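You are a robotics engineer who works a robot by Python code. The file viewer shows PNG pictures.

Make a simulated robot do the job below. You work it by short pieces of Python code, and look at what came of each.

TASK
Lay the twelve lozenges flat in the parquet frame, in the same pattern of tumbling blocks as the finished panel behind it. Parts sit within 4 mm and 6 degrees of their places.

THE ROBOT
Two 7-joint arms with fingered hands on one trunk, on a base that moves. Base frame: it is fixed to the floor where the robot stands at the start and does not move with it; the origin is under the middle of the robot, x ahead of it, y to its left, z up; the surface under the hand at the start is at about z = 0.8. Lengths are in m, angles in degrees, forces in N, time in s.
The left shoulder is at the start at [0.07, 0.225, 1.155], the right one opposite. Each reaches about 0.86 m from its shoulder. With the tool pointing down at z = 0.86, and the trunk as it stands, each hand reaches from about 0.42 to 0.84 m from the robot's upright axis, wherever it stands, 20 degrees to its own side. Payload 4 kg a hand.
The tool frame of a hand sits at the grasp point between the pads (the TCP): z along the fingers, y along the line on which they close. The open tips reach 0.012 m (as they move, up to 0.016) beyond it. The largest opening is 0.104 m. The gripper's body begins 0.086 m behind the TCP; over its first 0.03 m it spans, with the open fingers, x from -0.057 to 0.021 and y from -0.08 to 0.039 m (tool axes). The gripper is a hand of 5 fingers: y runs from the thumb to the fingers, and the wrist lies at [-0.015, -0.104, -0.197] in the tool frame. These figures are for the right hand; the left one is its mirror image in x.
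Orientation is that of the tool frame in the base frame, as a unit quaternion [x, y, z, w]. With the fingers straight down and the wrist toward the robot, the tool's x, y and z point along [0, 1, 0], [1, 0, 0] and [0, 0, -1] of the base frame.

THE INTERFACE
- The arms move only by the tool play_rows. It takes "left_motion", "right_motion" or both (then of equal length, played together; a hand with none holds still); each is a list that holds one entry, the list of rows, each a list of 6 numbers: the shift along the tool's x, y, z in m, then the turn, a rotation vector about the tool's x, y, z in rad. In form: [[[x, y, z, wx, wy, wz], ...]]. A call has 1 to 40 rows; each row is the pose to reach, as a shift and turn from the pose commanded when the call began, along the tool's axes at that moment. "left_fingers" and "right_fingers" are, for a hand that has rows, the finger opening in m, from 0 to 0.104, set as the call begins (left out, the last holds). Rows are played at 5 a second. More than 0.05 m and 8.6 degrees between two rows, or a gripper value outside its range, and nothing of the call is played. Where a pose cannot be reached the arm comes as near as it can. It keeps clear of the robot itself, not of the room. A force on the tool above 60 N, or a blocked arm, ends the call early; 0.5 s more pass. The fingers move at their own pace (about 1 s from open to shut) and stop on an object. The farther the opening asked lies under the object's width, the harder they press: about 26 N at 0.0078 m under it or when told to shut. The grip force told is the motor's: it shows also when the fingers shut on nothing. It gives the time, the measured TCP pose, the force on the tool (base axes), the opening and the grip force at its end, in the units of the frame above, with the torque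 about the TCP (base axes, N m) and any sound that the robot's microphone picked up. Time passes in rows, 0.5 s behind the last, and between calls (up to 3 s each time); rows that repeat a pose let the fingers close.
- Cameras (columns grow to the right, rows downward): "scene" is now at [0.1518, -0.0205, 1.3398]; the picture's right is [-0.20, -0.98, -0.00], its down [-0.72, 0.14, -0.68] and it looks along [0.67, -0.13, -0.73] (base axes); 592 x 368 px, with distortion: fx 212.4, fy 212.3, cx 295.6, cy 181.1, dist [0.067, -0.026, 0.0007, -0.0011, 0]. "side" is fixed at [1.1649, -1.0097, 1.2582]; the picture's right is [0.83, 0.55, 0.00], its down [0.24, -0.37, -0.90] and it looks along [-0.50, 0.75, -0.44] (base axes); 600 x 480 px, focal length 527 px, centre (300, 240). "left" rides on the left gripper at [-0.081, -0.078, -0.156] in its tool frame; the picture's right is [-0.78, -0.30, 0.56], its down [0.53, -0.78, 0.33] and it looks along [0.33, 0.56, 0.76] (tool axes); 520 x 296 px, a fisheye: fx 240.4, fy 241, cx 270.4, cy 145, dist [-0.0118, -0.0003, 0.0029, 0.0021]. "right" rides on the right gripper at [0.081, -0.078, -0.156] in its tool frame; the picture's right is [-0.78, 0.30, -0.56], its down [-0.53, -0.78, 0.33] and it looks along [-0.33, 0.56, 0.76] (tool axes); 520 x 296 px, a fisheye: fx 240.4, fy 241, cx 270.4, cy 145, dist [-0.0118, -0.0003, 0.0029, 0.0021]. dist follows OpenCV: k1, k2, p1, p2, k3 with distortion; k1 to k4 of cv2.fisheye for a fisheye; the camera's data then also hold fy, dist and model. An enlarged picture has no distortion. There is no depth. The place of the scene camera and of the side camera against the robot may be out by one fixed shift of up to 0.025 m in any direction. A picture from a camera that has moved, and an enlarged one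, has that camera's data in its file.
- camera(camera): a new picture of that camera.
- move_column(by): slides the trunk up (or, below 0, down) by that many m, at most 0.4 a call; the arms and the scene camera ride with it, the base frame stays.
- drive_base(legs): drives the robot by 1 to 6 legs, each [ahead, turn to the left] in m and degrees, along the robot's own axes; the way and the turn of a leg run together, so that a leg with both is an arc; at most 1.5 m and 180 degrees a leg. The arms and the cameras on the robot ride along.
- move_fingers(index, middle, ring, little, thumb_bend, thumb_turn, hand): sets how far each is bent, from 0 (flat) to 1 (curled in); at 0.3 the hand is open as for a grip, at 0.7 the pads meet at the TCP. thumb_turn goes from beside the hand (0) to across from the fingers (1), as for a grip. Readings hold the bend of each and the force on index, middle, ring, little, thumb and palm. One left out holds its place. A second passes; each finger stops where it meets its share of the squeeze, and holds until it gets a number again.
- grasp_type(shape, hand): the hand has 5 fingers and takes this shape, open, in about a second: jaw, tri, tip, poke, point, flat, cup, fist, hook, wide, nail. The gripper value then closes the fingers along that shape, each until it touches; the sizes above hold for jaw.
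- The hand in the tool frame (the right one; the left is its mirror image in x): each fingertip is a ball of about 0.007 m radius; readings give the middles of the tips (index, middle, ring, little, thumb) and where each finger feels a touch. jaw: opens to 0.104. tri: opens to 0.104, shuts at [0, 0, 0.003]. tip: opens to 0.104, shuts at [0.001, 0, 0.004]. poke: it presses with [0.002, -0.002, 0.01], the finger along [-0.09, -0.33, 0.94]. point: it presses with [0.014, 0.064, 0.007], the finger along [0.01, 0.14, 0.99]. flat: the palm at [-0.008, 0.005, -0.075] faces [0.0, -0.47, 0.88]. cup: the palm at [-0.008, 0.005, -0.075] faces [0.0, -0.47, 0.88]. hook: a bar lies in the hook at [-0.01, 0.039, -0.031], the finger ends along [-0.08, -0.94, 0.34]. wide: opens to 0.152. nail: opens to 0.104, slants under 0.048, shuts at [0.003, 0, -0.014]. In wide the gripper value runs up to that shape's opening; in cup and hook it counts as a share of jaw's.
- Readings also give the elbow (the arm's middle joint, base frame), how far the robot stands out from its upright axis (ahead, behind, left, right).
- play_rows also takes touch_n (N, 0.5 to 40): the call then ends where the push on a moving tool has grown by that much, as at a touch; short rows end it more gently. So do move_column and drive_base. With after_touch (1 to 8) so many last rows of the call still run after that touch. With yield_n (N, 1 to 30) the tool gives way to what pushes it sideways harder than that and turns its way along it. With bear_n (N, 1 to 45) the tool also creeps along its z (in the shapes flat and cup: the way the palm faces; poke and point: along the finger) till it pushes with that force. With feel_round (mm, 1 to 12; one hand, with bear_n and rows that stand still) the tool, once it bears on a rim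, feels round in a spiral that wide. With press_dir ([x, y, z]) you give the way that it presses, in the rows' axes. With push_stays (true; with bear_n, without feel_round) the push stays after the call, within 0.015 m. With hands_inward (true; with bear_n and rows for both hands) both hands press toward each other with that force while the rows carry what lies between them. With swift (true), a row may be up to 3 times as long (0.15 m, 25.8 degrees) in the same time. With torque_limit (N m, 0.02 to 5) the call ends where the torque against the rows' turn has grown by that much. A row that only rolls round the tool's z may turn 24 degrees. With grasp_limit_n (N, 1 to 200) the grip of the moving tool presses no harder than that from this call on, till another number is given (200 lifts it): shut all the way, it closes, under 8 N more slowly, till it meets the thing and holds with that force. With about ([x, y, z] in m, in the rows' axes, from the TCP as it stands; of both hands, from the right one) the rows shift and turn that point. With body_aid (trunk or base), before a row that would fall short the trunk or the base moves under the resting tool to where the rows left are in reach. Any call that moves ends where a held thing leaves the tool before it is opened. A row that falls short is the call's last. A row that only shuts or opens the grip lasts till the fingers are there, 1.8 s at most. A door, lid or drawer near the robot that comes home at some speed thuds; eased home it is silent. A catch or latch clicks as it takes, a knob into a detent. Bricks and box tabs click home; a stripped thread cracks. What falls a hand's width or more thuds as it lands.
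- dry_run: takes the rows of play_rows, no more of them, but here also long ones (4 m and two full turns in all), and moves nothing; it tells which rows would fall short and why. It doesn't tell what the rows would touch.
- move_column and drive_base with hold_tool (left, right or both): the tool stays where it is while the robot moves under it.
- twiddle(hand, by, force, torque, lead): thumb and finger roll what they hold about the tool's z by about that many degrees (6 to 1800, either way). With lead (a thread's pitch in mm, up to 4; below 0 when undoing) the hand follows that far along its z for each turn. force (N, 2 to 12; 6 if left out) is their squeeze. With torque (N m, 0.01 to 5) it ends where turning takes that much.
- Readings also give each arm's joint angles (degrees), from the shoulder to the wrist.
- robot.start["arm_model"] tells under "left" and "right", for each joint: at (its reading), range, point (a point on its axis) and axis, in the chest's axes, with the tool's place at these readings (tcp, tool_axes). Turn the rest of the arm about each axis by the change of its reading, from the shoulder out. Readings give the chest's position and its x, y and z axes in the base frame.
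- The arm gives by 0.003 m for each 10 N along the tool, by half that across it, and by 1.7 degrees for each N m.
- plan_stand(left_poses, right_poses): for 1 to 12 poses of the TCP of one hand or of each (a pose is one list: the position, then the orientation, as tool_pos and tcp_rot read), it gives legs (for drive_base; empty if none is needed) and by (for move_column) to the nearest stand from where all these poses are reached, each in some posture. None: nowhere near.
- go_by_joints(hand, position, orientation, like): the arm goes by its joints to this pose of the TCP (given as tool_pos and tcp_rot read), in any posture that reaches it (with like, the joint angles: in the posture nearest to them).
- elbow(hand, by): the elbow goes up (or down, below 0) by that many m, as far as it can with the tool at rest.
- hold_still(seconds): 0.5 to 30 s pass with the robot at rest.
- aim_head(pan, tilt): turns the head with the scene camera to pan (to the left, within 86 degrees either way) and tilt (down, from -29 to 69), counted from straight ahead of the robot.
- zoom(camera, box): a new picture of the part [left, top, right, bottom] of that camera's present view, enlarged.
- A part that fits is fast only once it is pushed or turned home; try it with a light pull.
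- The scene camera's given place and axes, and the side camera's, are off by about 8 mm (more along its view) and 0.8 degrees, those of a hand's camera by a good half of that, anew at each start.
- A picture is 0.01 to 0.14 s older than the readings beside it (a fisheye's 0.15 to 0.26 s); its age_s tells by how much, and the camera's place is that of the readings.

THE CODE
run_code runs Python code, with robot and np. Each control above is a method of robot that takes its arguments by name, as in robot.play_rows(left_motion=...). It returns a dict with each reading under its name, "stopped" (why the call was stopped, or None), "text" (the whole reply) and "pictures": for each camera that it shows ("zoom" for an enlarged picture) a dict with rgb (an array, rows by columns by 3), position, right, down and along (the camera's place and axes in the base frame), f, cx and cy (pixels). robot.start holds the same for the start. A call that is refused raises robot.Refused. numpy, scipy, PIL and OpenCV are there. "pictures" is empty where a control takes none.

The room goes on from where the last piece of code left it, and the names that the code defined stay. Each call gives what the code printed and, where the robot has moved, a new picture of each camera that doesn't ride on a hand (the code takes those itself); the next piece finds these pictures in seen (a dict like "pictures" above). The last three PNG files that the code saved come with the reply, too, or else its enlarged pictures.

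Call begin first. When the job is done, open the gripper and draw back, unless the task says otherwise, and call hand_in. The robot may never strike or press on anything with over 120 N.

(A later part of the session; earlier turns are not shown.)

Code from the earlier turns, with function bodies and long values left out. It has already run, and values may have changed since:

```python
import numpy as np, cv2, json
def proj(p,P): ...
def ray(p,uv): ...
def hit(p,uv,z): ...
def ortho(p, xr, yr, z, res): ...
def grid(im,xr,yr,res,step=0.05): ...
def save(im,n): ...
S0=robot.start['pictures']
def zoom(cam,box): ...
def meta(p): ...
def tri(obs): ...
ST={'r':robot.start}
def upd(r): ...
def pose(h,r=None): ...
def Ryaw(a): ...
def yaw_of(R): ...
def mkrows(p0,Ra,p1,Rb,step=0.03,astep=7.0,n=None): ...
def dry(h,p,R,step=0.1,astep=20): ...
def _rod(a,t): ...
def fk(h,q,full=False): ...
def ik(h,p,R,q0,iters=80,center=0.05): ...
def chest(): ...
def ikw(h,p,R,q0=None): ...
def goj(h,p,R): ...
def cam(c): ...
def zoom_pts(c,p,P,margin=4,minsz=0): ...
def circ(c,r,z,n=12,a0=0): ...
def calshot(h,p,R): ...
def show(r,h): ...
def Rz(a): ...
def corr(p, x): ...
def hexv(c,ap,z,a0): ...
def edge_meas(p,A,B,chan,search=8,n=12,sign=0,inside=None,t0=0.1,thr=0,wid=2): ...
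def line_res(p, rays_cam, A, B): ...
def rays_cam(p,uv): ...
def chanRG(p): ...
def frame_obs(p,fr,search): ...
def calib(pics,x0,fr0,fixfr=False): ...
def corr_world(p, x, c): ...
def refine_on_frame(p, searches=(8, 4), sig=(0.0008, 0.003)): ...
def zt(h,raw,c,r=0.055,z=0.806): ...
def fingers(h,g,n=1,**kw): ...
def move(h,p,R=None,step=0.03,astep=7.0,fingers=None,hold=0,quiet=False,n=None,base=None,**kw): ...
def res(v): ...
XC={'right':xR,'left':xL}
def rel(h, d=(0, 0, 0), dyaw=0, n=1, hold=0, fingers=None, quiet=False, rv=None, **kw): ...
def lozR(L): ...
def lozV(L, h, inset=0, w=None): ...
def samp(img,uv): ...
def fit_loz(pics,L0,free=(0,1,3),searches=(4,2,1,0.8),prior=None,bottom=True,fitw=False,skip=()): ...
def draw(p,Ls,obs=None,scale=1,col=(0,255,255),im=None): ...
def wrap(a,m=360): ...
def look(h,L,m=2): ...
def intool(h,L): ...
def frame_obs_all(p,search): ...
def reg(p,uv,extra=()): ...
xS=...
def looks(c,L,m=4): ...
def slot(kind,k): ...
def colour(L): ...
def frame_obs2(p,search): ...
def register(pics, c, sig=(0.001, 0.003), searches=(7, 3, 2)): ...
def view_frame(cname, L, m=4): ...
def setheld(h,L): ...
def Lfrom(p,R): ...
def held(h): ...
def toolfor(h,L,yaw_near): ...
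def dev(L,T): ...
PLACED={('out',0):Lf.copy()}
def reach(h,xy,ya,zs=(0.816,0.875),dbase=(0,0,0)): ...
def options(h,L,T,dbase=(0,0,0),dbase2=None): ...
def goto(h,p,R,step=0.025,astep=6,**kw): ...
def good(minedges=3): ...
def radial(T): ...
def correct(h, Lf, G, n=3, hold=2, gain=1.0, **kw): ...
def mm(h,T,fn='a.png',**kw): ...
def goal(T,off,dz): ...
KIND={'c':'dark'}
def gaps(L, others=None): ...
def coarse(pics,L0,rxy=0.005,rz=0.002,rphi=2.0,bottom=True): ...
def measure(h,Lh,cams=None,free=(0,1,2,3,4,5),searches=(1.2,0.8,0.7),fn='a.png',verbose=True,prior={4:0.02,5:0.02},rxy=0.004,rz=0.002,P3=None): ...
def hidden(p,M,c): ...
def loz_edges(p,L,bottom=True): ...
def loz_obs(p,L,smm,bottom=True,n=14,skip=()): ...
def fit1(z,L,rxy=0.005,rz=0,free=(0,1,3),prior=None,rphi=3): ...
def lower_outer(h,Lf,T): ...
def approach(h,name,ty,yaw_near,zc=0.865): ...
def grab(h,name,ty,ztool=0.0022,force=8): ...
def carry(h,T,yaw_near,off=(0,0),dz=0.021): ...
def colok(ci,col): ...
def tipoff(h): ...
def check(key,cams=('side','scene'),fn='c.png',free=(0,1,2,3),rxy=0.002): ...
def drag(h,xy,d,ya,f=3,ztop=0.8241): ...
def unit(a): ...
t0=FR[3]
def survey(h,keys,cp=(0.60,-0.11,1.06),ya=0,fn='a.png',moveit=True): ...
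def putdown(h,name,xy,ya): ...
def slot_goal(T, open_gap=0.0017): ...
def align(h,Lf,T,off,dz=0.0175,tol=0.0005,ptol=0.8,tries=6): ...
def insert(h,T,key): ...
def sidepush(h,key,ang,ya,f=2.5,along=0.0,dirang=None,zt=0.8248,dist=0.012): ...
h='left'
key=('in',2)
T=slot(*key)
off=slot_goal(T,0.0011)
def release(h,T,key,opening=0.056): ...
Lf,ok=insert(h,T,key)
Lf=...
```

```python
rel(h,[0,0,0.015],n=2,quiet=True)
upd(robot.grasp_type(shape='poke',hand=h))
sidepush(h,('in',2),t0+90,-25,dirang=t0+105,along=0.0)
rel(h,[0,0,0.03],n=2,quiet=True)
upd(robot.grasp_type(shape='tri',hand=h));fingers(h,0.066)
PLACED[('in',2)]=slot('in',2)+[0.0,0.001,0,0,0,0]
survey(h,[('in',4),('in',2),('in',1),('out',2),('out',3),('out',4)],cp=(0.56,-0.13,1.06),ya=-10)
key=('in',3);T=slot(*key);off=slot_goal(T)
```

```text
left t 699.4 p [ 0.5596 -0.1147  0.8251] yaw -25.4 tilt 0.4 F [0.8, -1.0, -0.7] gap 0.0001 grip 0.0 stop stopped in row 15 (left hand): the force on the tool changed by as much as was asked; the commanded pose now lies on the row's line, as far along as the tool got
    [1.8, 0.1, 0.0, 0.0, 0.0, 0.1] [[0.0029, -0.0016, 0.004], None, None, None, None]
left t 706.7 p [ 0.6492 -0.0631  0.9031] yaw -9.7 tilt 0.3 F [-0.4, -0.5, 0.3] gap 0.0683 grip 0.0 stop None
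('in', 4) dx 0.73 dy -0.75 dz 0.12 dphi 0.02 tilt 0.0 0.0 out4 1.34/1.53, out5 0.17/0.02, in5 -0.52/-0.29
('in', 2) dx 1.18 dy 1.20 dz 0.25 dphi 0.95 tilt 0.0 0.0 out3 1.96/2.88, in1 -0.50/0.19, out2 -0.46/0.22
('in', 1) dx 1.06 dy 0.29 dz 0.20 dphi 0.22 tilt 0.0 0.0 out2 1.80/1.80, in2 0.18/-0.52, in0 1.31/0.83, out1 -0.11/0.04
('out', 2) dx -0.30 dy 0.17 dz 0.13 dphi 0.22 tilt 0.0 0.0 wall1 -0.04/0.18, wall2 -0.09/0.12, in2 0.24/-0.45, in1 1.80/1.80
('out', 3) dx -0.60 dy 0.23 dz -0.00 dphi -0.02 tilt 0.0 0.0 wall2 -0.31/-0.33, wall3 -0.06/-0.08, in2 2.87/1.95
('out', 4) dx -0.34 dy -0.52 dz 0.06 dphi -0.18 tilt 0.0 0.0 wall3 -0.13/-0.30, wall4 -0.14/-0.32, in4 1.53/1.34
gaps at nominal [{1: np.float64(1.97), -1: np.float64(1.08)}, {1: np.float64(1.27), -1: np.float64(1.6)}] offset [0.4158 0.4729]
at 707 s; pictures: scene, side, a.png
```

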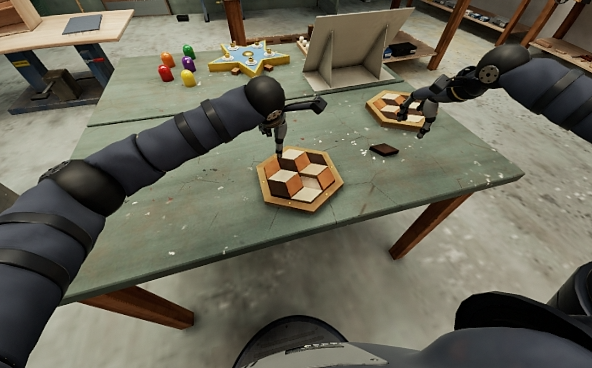

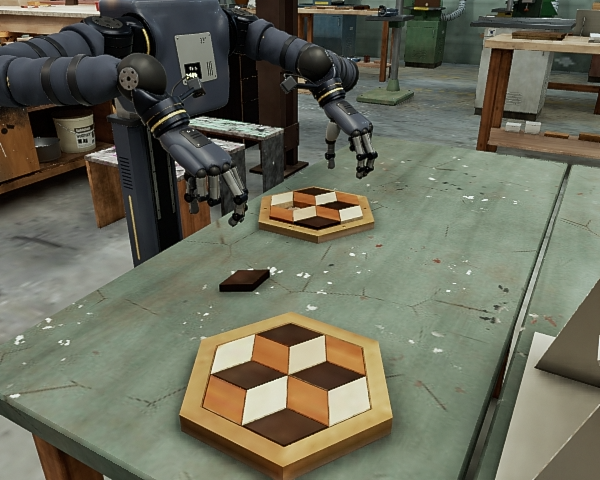

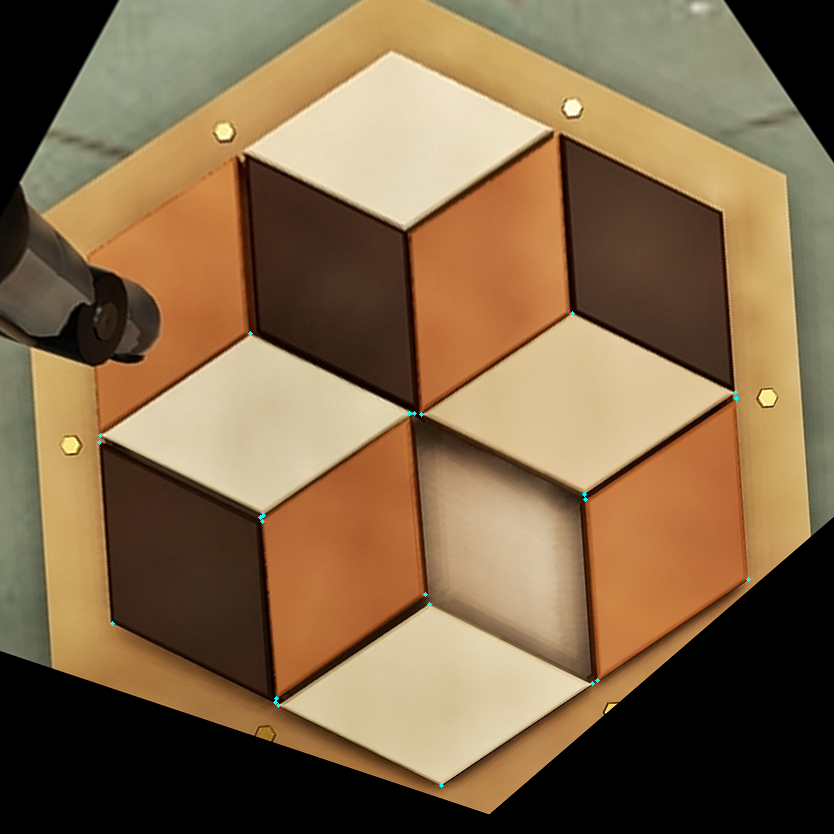

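```python
goto('left',[0.58,0.27,0.94],Ryaw(-15))
h='right';KIND['c']='dark'
approach(h,'darkR1',60,-55);assert good()
grab(h,'darkR1',60,ztool=0.0027)
Lf=carry(h,T,94,off,dz=0.022);print(gaps(Lf))
Lf,ok=align(h,Lf,T,off);print(ok)
```

```text
left t 710.0 p [0.5792 0.2679 0.9411] yaw -14.9 tilt 0.1 F [0.5, 0.3, 0.0] gap 0.0683 grip 0.0 stop None
right t 713.3 p [ 0.6592 -0.4206  0.8652] yaw -54.4 tilt 0.2 F [0.5, 0.0, -0.3] gap 0.0685 grip 0.0 stop None
[ 0.6573 -0.4196  0.8143 65.5848] 0:0t n14 -0.21 | 0:0b n14 -0.11 | 0:1s n14 -0.07 | 0:2s n14 -0.15 | 0:3l n14 -0.40 (array([-0.0011, -0.0019,  0.0509]), np.float64(-60.05303849870046))
right t 714.3 p [ 0.6561 -0.4204  0.8292] yaw -54.4 tilt 0.3 F [-0.4, 0.1, -0.4] gap 0.0685 grip 0.0 stop None
[ 0.6581 -0.4198  0.8138 65.287 ] 0:0t n14 -0.09 | 0:0b n14 0.05 | 0:1s n14 0.01 | 0:2s n14 -0.00 | 0:3l n14 0.03 [0.002  0.0006 0.0154] -60.351070253733525
right t 715.7 p [ 0.6587 -0.4198  0.8171] yaw -54.8 tilt 0.3 F [-0.7, -0.1, 0.0] gap 0.0604 grip 0.1 stop None
[ 0.6583 -0.4196  0.8146 65.3111] 0:0t n14 -0.05 | 0:0b n14 0.00 | 0:1s n6 -0.02 | 0:2s n13 -0.01 | 0:3l n14 -0.01 [-0.0001 -0.0004  0.0025] -59.85547203263502
right t 717.4 p [ 0.6588 -0.4195  0.8172] yaw -54.8 tilt 0.3 F [-0.5, 1.2, -0.8] gap 0.0409 grip 7.9 stop None
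[3.9, 4.2, 0.0, 0.1, 8.1, 0.0] [[0.0096, 0.0224, 0.0032], [-0.0091, 0.0218, 0.0037], None, None, [0.0001, -0.0247, 0.0026]]
right t 718.8 p [ 0.6579 -0.4208  0.8376] yaw -54.8 tilt 0.3 F [1.1, -0.5, -0.6] gap 0.0411 grip 7.9 stop None
[3.9, 3.9, 0.0, 0.0, 7.9, 0.1] [[0.0086, 0.022, 0.0043], [-0.0095, 0.0221, 0.004], None, None, [-0.0006, -0.0252, 0.0032]]
[ 0.6566 -0.4208  0.8344 65.5792] 0:0t n13 0.06 | 0:0b n10 0.02 | 0:1s n5 -0.03 | 0:2s n13 0.02 | 0:3l n14 -0.01 (array([-0.0011, -0.0007,  0.0032]), np.float64(-59.58740521480422))
right t 727.4 p [ 0.5648 -0.1353  0.8485] yaw 93.8 tilt 0.3 F [0.1, -1.2, 0.3] gap 0.0407 grip 7.6 stop None
right x [-0.8 -0.9  0.3  0.8 -0.9 -0.4] n [[(1, 9), (2, 20), (3, 20), (4, 3), (5, 14)], [(1, 10), (2, 20), (3, 20), (4, 8), (5, 17)], []] rms 0.22
[-0.5 -2.   1.5  0. ] 0:0t n13 0.07 | 0:0b n13 0.43 | 0:1s n5 -0.23 | 0:2s n13 0.20 | 0:3l n13 -0.05 | 1:0t n8 0.14 | 1:0b n8 -0.38 | 1:1t n14 0.11 | 1:1b n14 -0.34 | 1:2s n13 -0.06 | 1:3s n3 0.21 | 2:0s n13 -0.01 | 2:1s n11 0.05 | 2:2t n5 0.47 | 2:2b n8 0.23 | 2:3t n14 0.09 | 2:3b n14 -0.01
dx 1.65 dy -1.65 dz 22.84 dphi 0.38 tilt 0.6 -1.4
out4 -1.04/-0.50, in4 -0.69/-0.34, in2 3.90/3.37, out3 3.38/3.77
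  -> dx 0.19 dy 1.58 dz 17.61 dphi 0.84 tilt 0.3 -0.6
      out4 1.96/2.94, in4 1.94/2.73, in2 0.22/0.13, out3 0.54/1.36
  -> dx 0.10 dy 0.46 dz 17.47 dphi 0.38 tilt -0.0 -0.1
      out4 1.18/1.71, in4 1.63/1.97, in2 1.67/1.13, out3 1.07/1.44
True
at 729 s; pictures: scene, side, p.png, a.png, b.png
```

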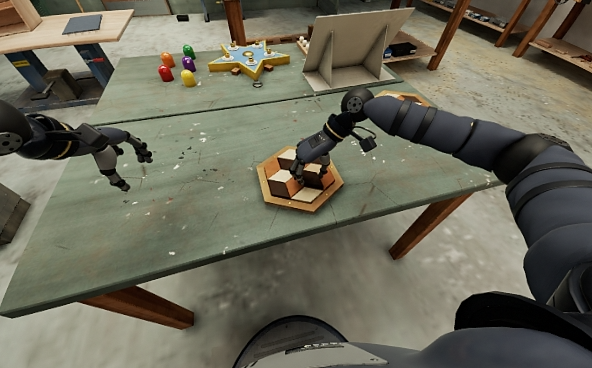

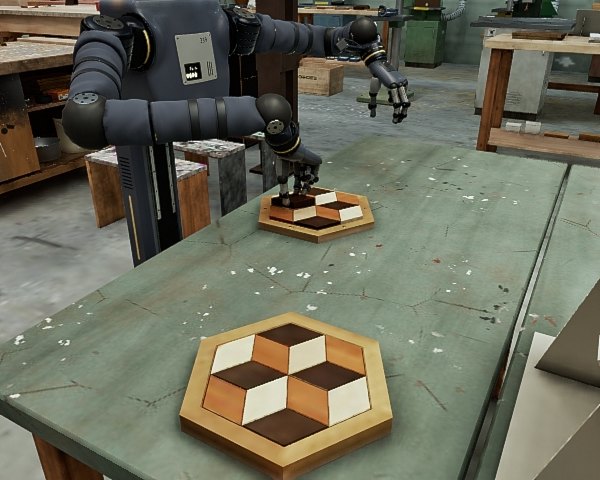

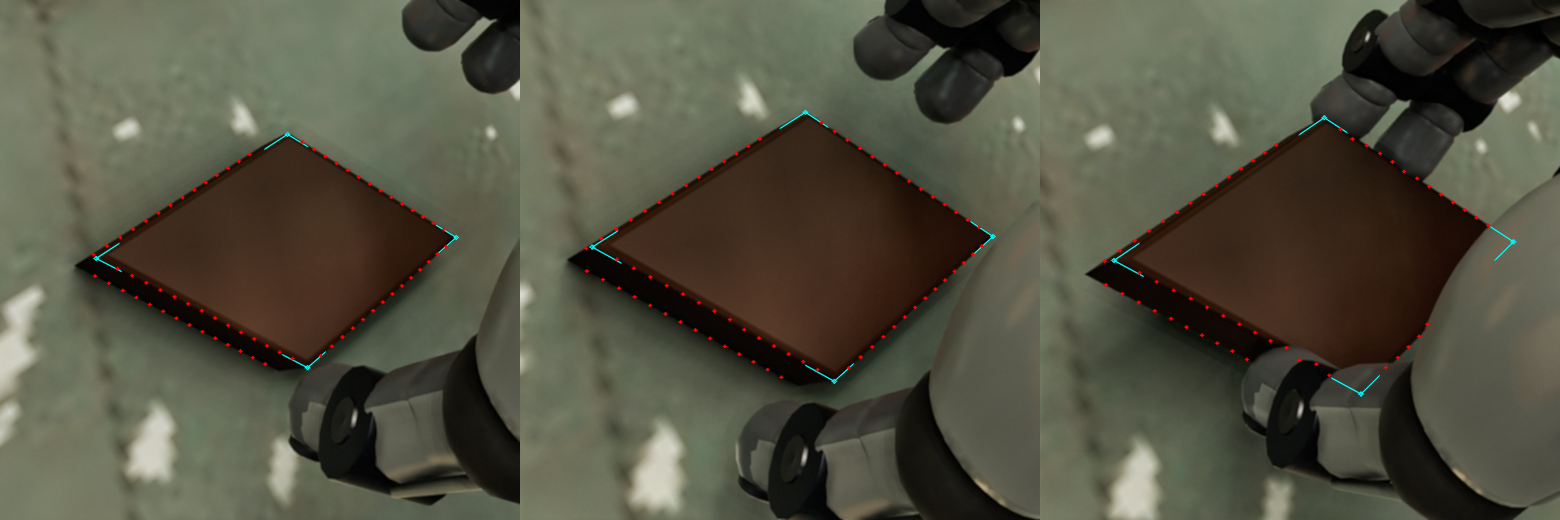

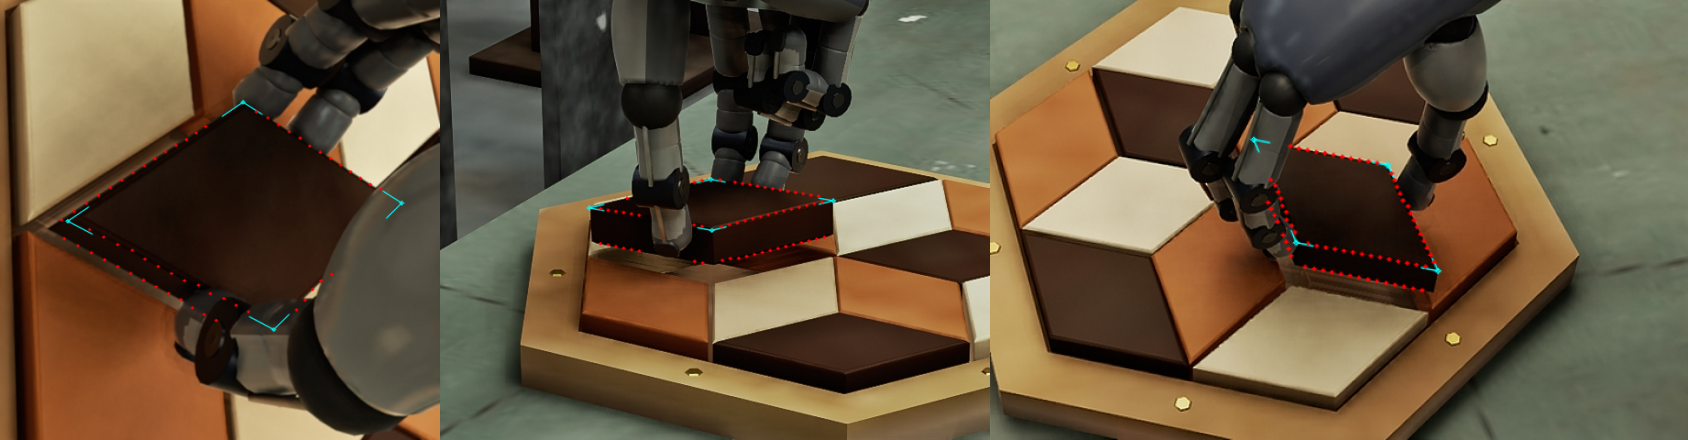

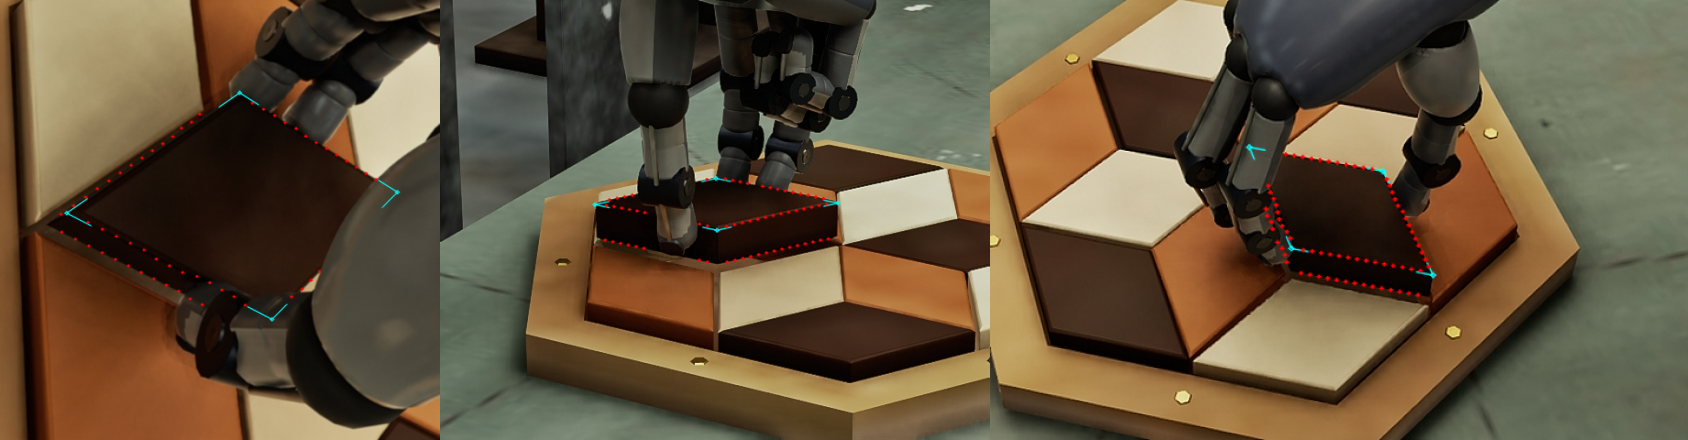

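```python
Lf,ok=insert(h,T,key)
if ok: Lf=release(h,T,key)
```

```text
right t 731.8 p [ 0.5614 -0.1333  0.8365] yaw 93.2 tilt 0.6 F [-0.4, 0.8, 0.2] gap 0.0411 grip 7.6 stop stopped in row 10 (right hand): the force on the tool changed by as much as was asked; the commanded pose now lies on the row's line, as far along as the tool got
[5.3, 3.2, 0.0, 0.0, 7.7, 0.0] [0.0, 0.03, 0.0]
  -> dx -1.15 dy 0.22 dz 11.24 dphi -0.66 tilt -0.2 -0.2
out4 1.77/1.31, in4 2.90/2.25, in2 2.54/1.02, out3 0.29/-0.31
corner depth under the neighbours (mm) [3.6 3.4 3.5 3.7]
right t 733.5 p [ 0.5615 -0.1332  0.837 ] yaw 93.2 tilt 0.5 F [0.0, 0.2, 1.3] gap 0.0568 grip 0.0 stop None
right x [ 0.5 -0.9 -0.1  0.5 -1.3 -0.8] n [[(1, 7), (2, 20), (3, 20), (4, 4), (5, 15)], [(1, 7), (2, 20), (3, 20), (4, 11), (5, 18)], []] rms 0.24
[2.5 2.  0.  0. ] 0:0s n14 -0.23 | 0:1l n14 0.11 | 0:2t n13 -0.09 | 0:3s n13 -0.30 | 1:0s n14 0.12 | 1:1s n14 -0.13 | 1:2t n12 0.08 | 1:3t n14 -0.01 | 2:0t n8 -0.43 | 2:1t n14 -0.08 | 2:2s n14 -0.04 | 2:3s n14 0.09
RESULT ('in', 3) dx 3.14 dy 1.89 dz 0.43 dphi -0.24 tilt -0.6 0.3 in2 0.95/-0.18, out3 3.31/3.10, out4 2.85/2.79, in4 -0.32/-0.57
at 735 s; pictures: scene, side, b.png, c.png
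```

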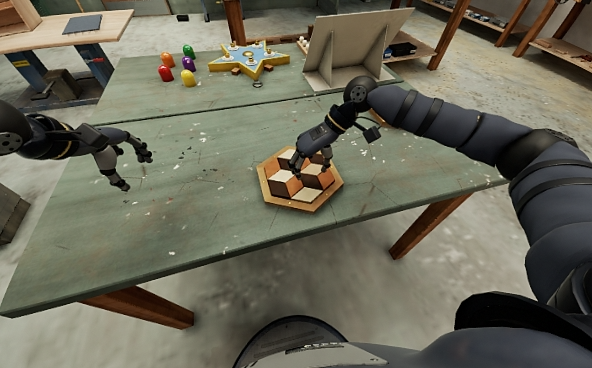

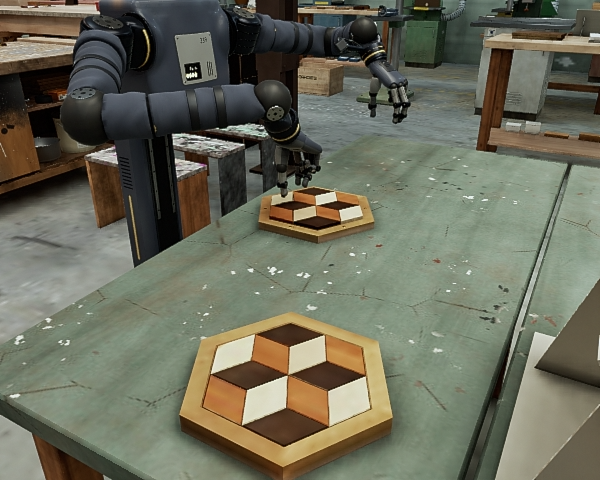

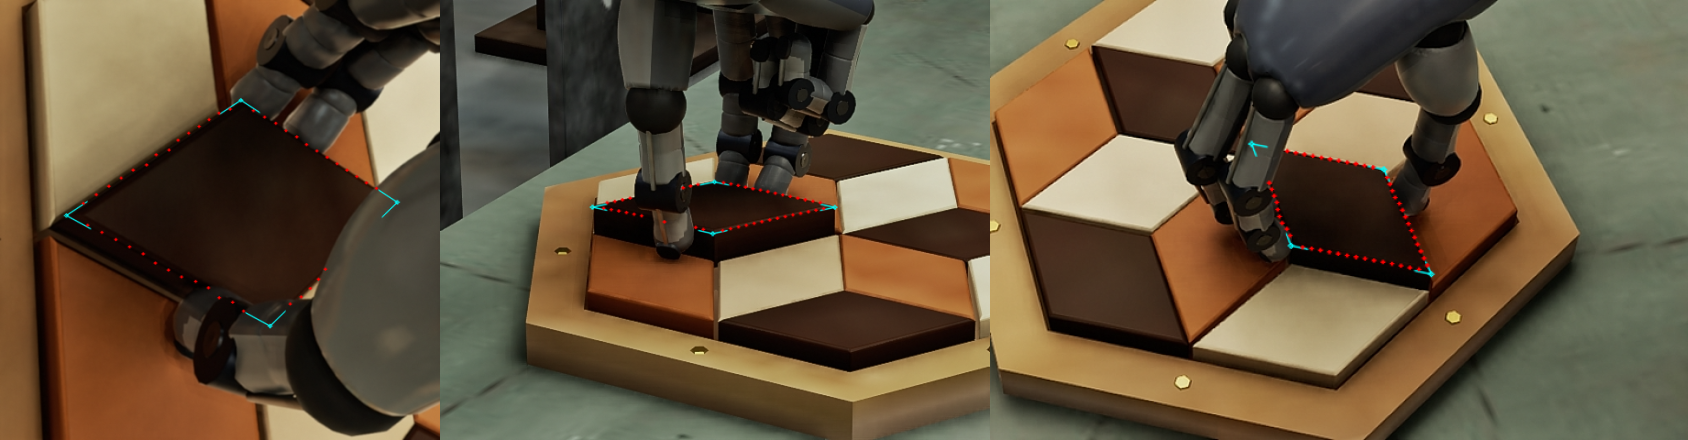

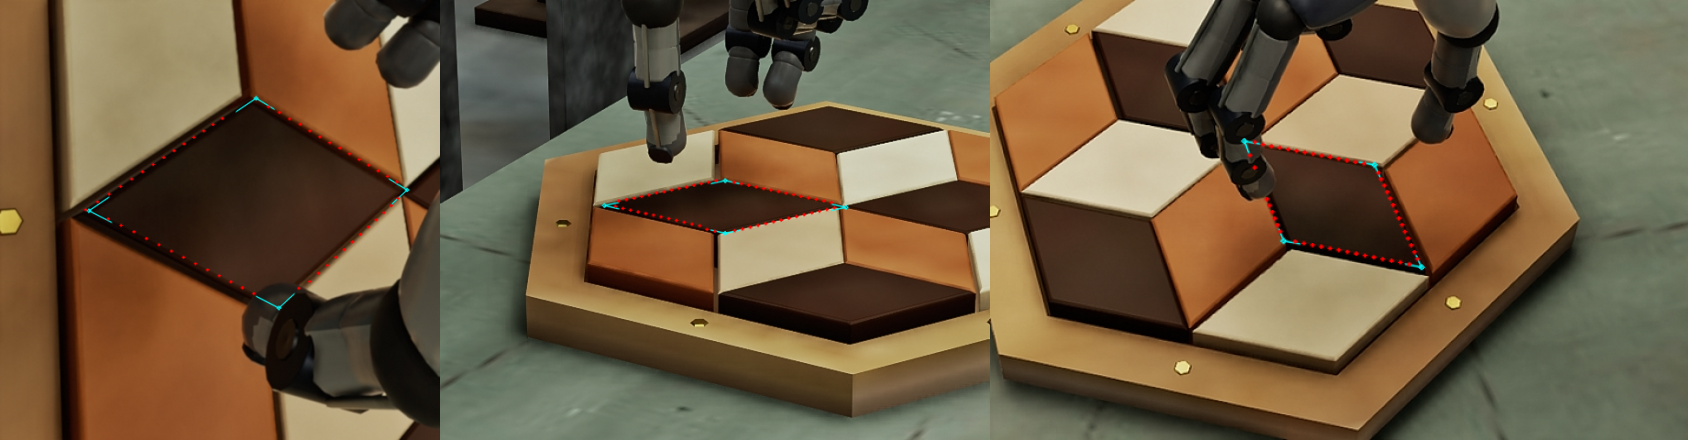

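```python
rel(h,[0,0,0.03],n=2,quiet=True)
r=upd(robot.grasp_type(shape='point',hand=h));print(r[h+'_fingertips'])
tip=np.array(r[h+'_fingertips'][0])
L=PLACED[key];R=Ryaw(40)
pt=np.r_[L[:2],0.8241+0.007]-R.apply(tip)
goto(h,pt+[0,0,0.04],R,quiet=True);move(h,pt+[0,0,0.012],R,hold=2)
p,_=pose(h)
a=zoom_pts('side',corr(S0['side'],xS),[L[:3]+[-0.02,-0.02,0.03]],0,110);b=zoom_pts('scene',corr(cam('scene'),XC['scene']),[L[:3]+[0,0,0.015]],0,80)
save(np.hstack([a['rgb'][50:423],b['rgb']]),'a.png')
```

```text
[[0.0131, 0.0602, 0.0022], [-0.0089, -0.0081, -0.0524], [-0.0251, -0.0104, -0.0579], [-0.0364, -0.0098, -0.0606], [0.0194, 0.032, -0.0269]]
right t 740.8 p [ 0.5294 -0.1843  0.8443] yaw 40.3 tilt 0.3 F [0.0, -0.2, 0.4] gap 0.0 grip 0.1 stop None
at 741 s; pictures: scene, side, a.png
```

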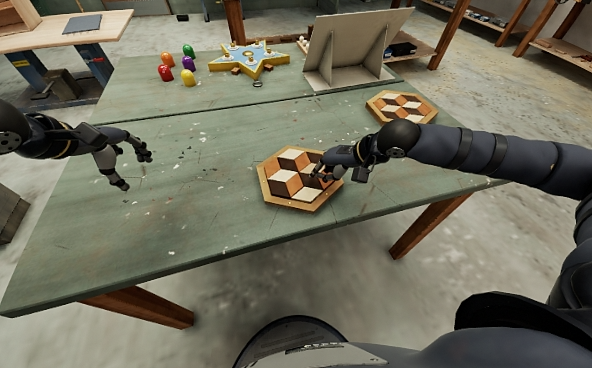

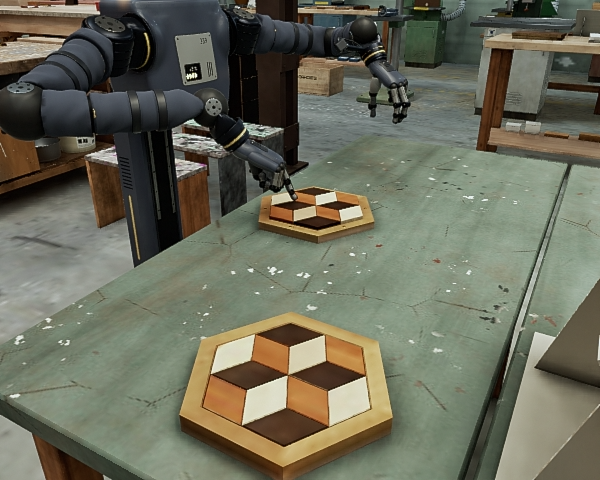

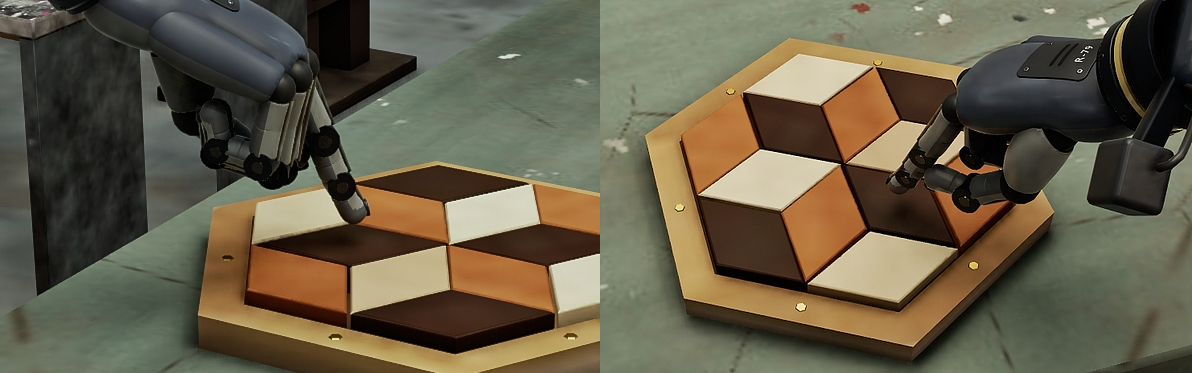

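```python
r=rel(h,[0,0,-0.016],n=16,touch_n=2.0);print(r[h+'_finger forces'],r.get(h+'_touch'))
d=unit(t0+210)*0.0048
r=rel(h,[d[0],d[1],0],n=8,hold=1,bear_n=3);print(r[h+'_finger forces'],r.get(h+'_touch'))
rel(h,[0,0,0.04],n=8,hold=2,quiet=True)
PLACED[key]=slot(*key)
check(key,cams=(h,'side','scene'),rxy=0.004)
```

```text
right t 744.2 p [ 0.5291 -0.185   0.8323] yaw 40.3 tilt 0.3 F [0.1, 0.0, -0.3] gap 0.0 grip 0.1 stop stopped in row 15 (right hand): the force on the tool changed by as much as was asked; the commanded pose now lies on the row's line, as far along as the tool got
[0.1, 0.1, 0.0, 0.0, 0.0, 0.0] None
right t 746.4 p [ 0.5272 -0.1864  0.8285] yaw 40.4 tilt 0.6 F [1.4, -0.4, 3.1] gap 0.0 grip 0.0 stop None
[2.8, 0.1, 0.1, 0.0, 0.0, 0.0] [[0.0153, 0.0636, 0.0051], None, None, None, None]
('in', 3) dx 1.99 dy 1.77 dz -0.12 dphi 0.82 tilt 0.0 0.0 in2 0.21/0.09, out3 2.08/2.88, out4 2.05/3.00, in4 0.41/1.17
at 748 s; pictures: scene, side, c.png
```

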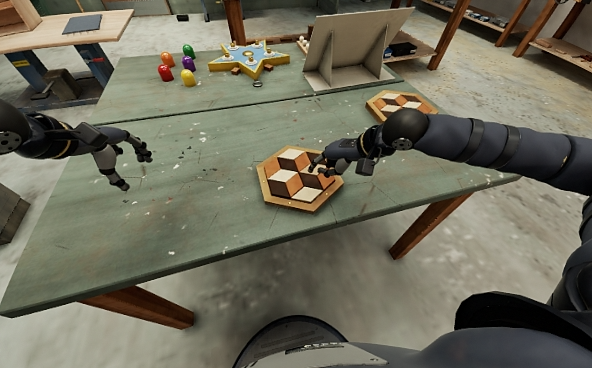

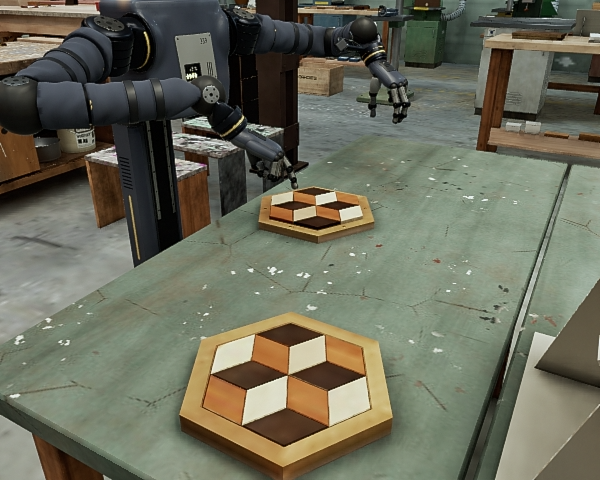

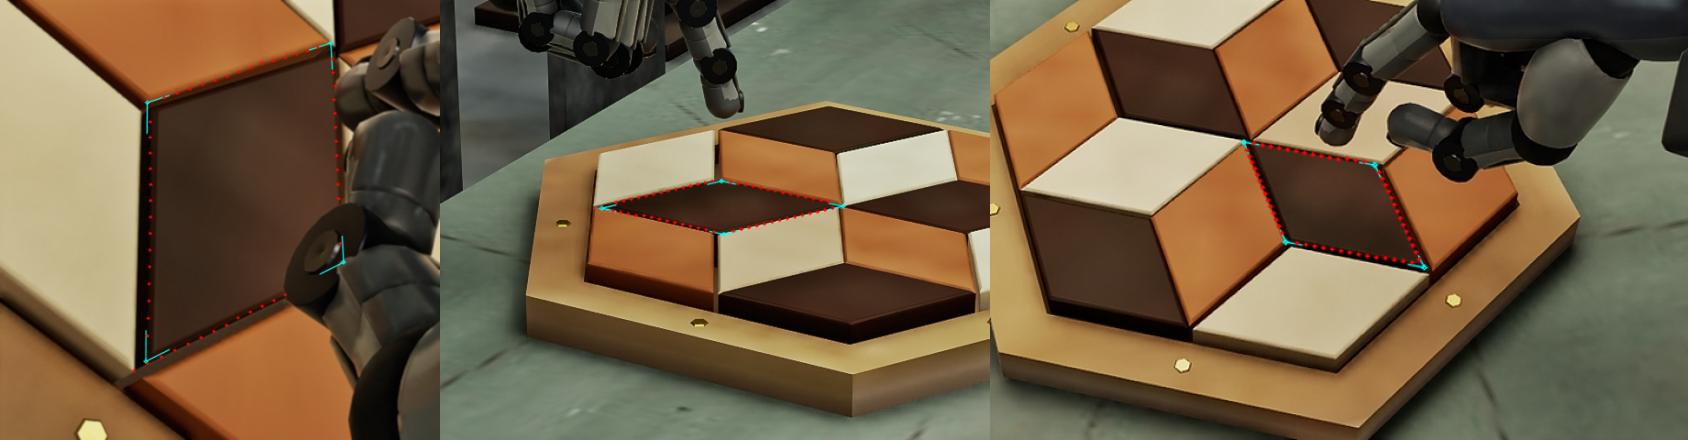

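```python
def paddrag(key,d,ya=40):
    L=PLACED[key];R=Ryaw(ya);pt=np.r_[L[:2],0.8241+0.007]-R.apply(tip)
    goto(h,pt+[0,0,0.02],R,quiet=True);move(h,pt+[0,0,0.005],R,hold=1,quiet=True)
    r=rel(h,[0,0,-0.010],n=10,touch_n=2.0,quiet=True)
    r=rel(h,[0,0,0],n=6,bear_n=3,quiet=True);print(r[h+'_finger forces'],r.get(h+'_touch'))
    r=rel(h,[d[0],d[1],0],n=8,hold=2,bear_n=3);print(r[h+'_finger forces'],r.get(h+'_touch'))
    rel(h,[0,0,0.04],n=8,hold=2,quiet=True)
paddrag(key,unit(224)*0.0038)
PLACED[key]=slot(*key)
check(key,cams=(h,'side','scene'),rxy=0.004)
```

```text
[4.6, 0.0, 0.1, 0.0, 0.0, 0.0] [[0.0146, 0.0639, 0.0046], None, None, None, None]
right t 756.1 p [ 0.5257 -0.1837  0.8292] yaw 40.3 tilt 0.5 F [0.5, 0.8, 2.2] gap 0.0 grip 0.0 stop None
[3.5, 0.0, 0.0, 0.1, 0.0, 0.0] [[0.0145, 0.063, 0.0048], None, None, None, None]
('in', 3) dx 1.86 dy 1.42 dz -0.01 dphi 1.10 tilt 0.0 0.0 in2 0.34/0.49, out3 2.05/3.12, out4 1.51/2.74, in4 0.31/1.34
at 758 s; pictures: scene, side, c.png
```

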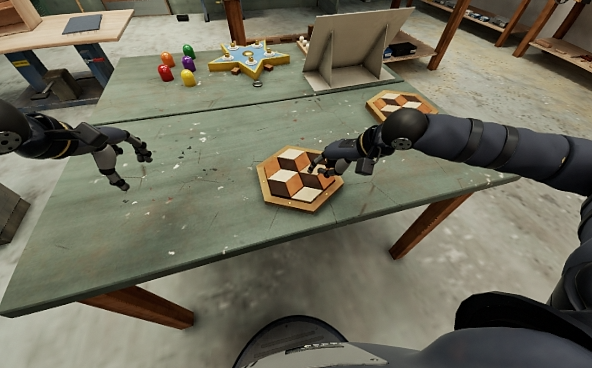

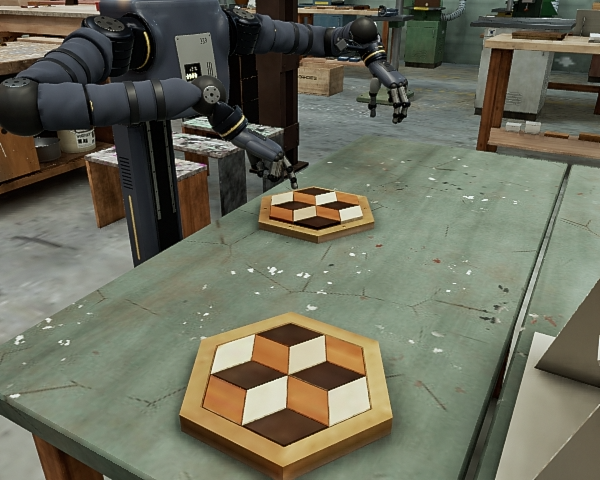

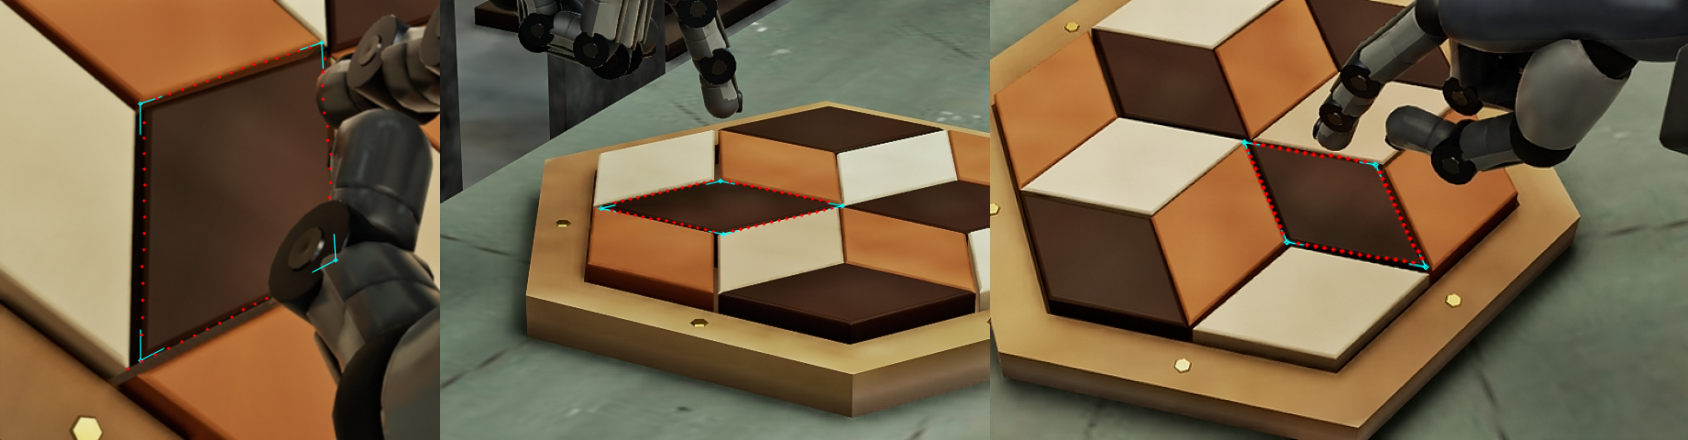

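```python
def paddrag(key,d,ya=40,f=2.5):
    L=PLACED[key];R=Ryaw(ya);pt=np.r_[L[:2]-d*0.3,0.8241+0.007]-R.apply(tip)
    goto(h,pt+[0,0,0.02],R,quiet=True);move(h,pt+[0,0,0.005],R,hold=1,quiet=True)
    r=rel(h,[0,0,-0.010],n=10,touch_n=2.0,quiet=True)
    r=rel(h,[0,0,0],n=4,bear_n=f);print(r[h+'_finger forces'],r.get(h+'_touch'))
    r=rel(h,[d[0],d[1],0],n=10,hold=2,bear_n=f);print(r[h+'_finger forces'],r.get(h+'_touch'))
    rel(h,[0,0,0.04],n=8,hold=2,quiet=True)
paddrag(key,unit(218)*0.006)
PLACED[key]=slot(*key)
check(key,cams=(h,'side','scene'),rxy=0.004)
```

```text
right t 763.3 p [ 0.5292 -0.1827  0.8302] yaw 40.3 tilt 0.5 F [1.0, -0.3, 3.8] gap 0.0003 grip 0.0 stop None
[2.5, 0.1, 0.0, 0.1, 0.0, 0.1] [[0.0134, 0.0636, 0.0048], None, None, None, None]
right t 765.9 p [ 0.5242 -0.1864  0.8292] yaw 40.3 tilt 0.6 F [-0.2, 0.3, 3.8] gap 0.096 grip 0.0 stop None
[2.9, 0.0, 0.1, 0.0, 0.0, 0.1] [[0.0148, 0.0629, 0.0056], None, None, None, None]
('in', 3) dx 3.29 dy 1.66 dz 0.10 dphi 0.57 tilt 0.0 0.0 in2 0.60/0.25, out3 3.35/3.92, out4 2.03/2.75, in4 -0.75/-0.22
at 768 s; pictures: scene, side, c.png
```

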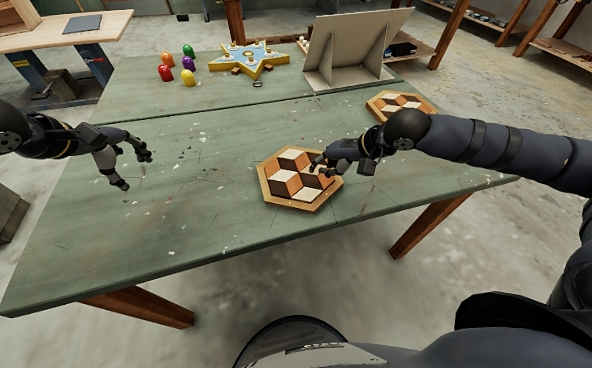

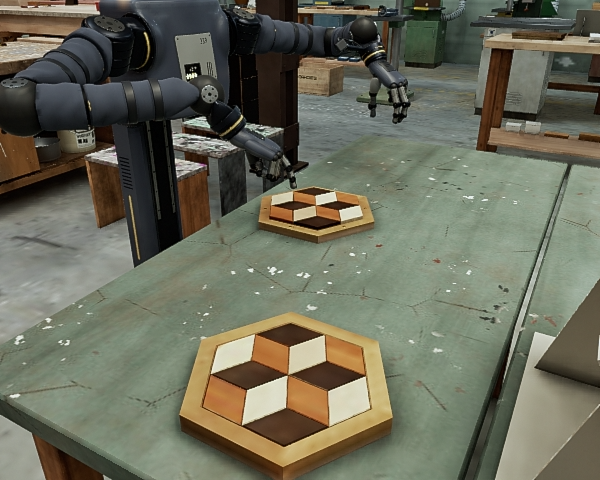

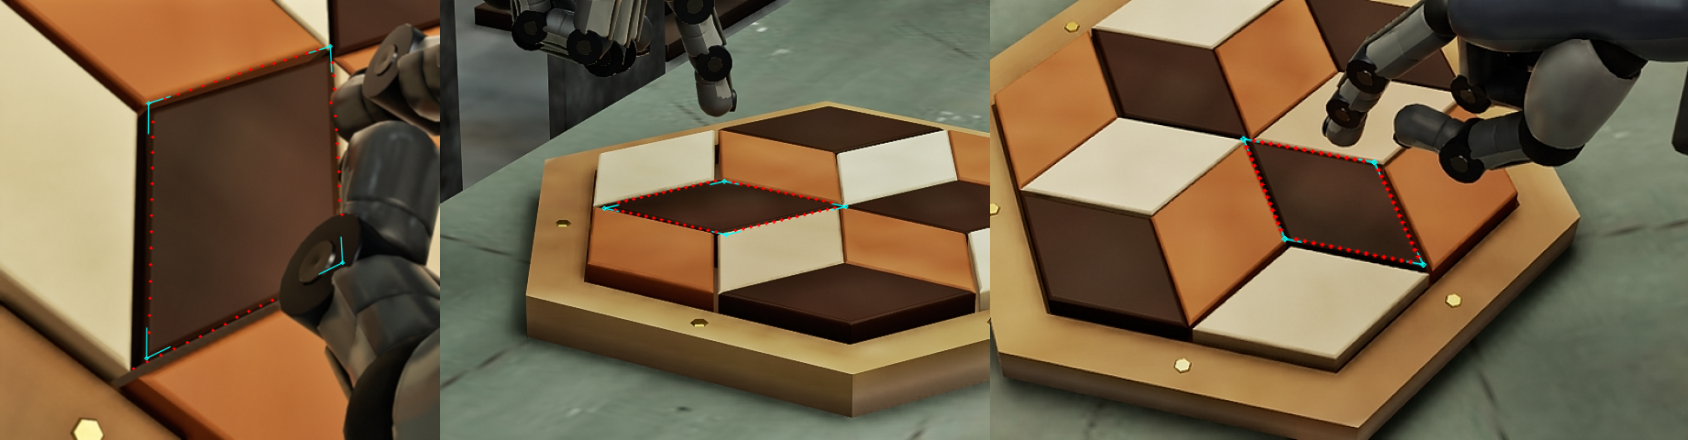

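```python
def peek(tag,fn=None):
    KIND['c']='dark';L0=PLACED[key].copy();L0[2]=0.8241;L0[4:]=0
    P3=[view_frame(c_,slot(*key)) for c_ in('side','scene')]
    Lf=measure(None,L0,P3=P3,free=(0,1,3),fn=fn,verbose=False,rxy=0.004,rz=0);r=ST['r'];p,R=pose(h)
    print(tag,dev(Lf,slot(*key)),'| tip',p+R.apply(r[h+'_fingertips'][0]),r[h+'_fingertips'][0],'F',r[h+'_wrist_force'],r[h+'_finger forces'][0]);return Lf
L=PLACED[key];R=Ryaw(40);pt=np.r_[L[:2],0.8241+0.007]-R.apply(tip)
move(h,pt+[0,0,0.02],R,quiet=True);move(h,pt+[0,0,0.005],R,hold=2,quiet=True);peek('above')
rel(h,[0,0,-0.010],n=10,touch_n=2.0,quiet=True);peek('touch')
rel(h,[0,0,-0.0015],n=3,hold=3,quiet=True);peek('press')
d=unit(214)*0.003
rel(h,[d[0],d[1],0],n=6,hold=3,quiet=True);peek('drag1')
rel(h,[d[0],d[1],0],n=6,hold=3,quiet=True);peek('drag2','a.png')
```

```text
above dx 1.50 dy 0.41 dz 0.00 dphi -0.42 tilt 0.0 0.0 | tip [ 0.5683 -0.1324  0.8395] [0.0137, 0.0626, 0.0002] F [-0.6, 0.6, -0.3] 0.0
touch dx 1.48 dy 0.48 dz 0.00 dphi -0.47 tilt 0.0 0.0 | tip [ 0.5679 -0.1315  0.83  ] [0.0139, 0.0624, 0.0002] F [0.0, -0.8, 1.7] 2.0
press dx 1.51 dy 0.50 dz 0.00 dphi -0.43 tilt 0.0 0.0 | tip [ 0.5686 -0.1332  0.8321] [0.0138, 0.063, -0.0007] F [0.0, -0.7, 4.4] 3.9
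drag1 dx 1.48 dy 0.40 dz 0.00 dphi -0.43 tilt 0.0 0.0 | tip [ 0.5653 -0.1311  0.8298] [0.0145, 0.0633, 0.0009] F [0.0, 0.4, 2.8] 3.5
drag2 dx 1.56 dy 1.78 dz 0.00 dphi 0.23 tilt 0.0 0.0 | tip [ 0.5636 -0.135   0.8307] [0.0138, 0.0622, 0.0] F [1.4, 0.7, 4.2] 3.3
at 778 s; pictures: scene, side, a.png
```

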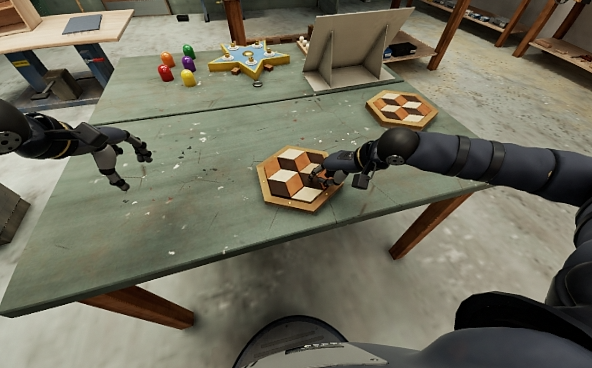

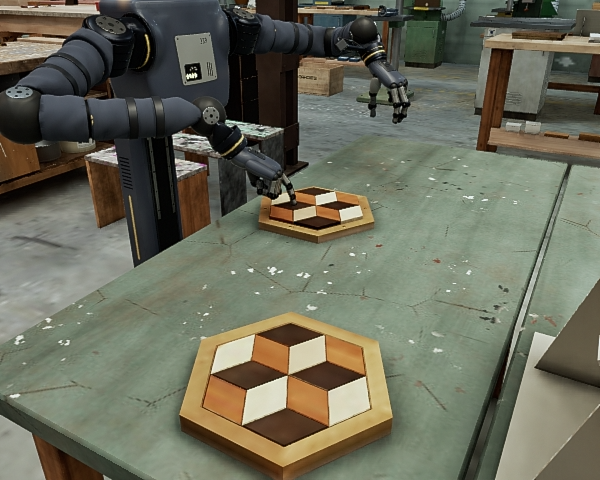

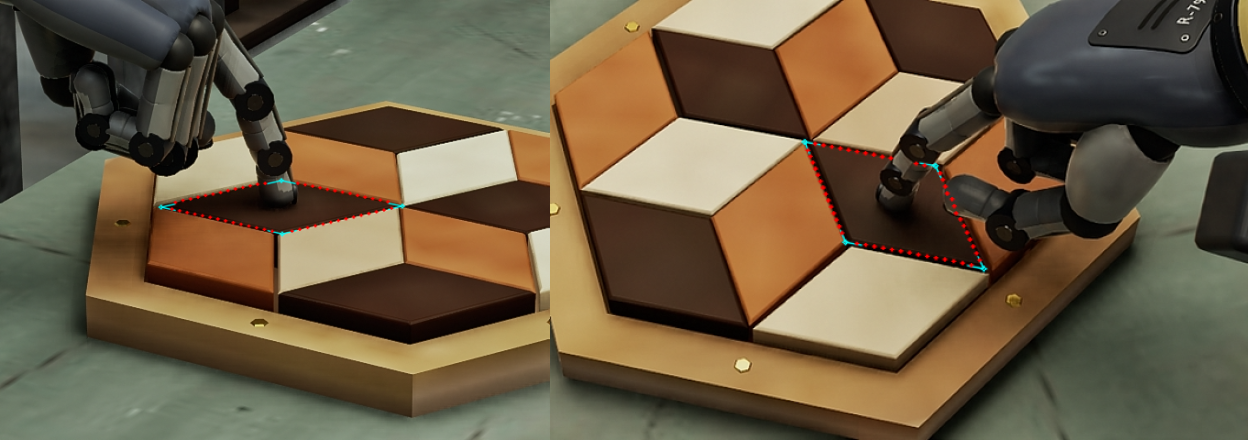

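```python
rel(h,[0,0,0.04],n=8,hold=1,quiet=True)
def topview(h,key,ya=20,cz=1.02,fn='a.png',moveit=True,dxy=(0,0)):
    T=slot(*key);R=Ryaw(ya);cp=np.r_[T[:2]+dxy,cz];p=cp-R.apply([0.081 if h=='right' else -0.081,-0.078,-0.156])
    if moveit: goto(h,p,R,hold=3,quiet=True)
    z=view_frame(h,T,m=6);print(register.info)
    xr=(T[0]-0.055,T[0]+0.055);yr=(T[1]-0.055,T[1]+0.055);res_=0.000125
    o=ortho(z,xr,yr,0.8241,res_);o=(255*np.clip(o/255.*1.5,0,1)**0.55).astype(np.uint8);o=np.ascontiguousarray(o)
    for v in lozV(T,0,0.001): cv2.circle(o,(int(round((yr[1]-v[1])/res_)),int(round((xr[1]-v[0])/res_))),3,(0,255,255),-1)
    save(o,fn);return z
zt3=topview(h,key)
```

```text
x [-1.4 -1.   0.3  0.5 -1.4 -0.1] n [[(0, 20), (1, 20), (2, 15), (4, 14), (5, 20)], [(0, 20), (1, 9), (4, 18), (5, 20)], []] rms 0.13
at 782 s; pictures: scene, side, a.png
```

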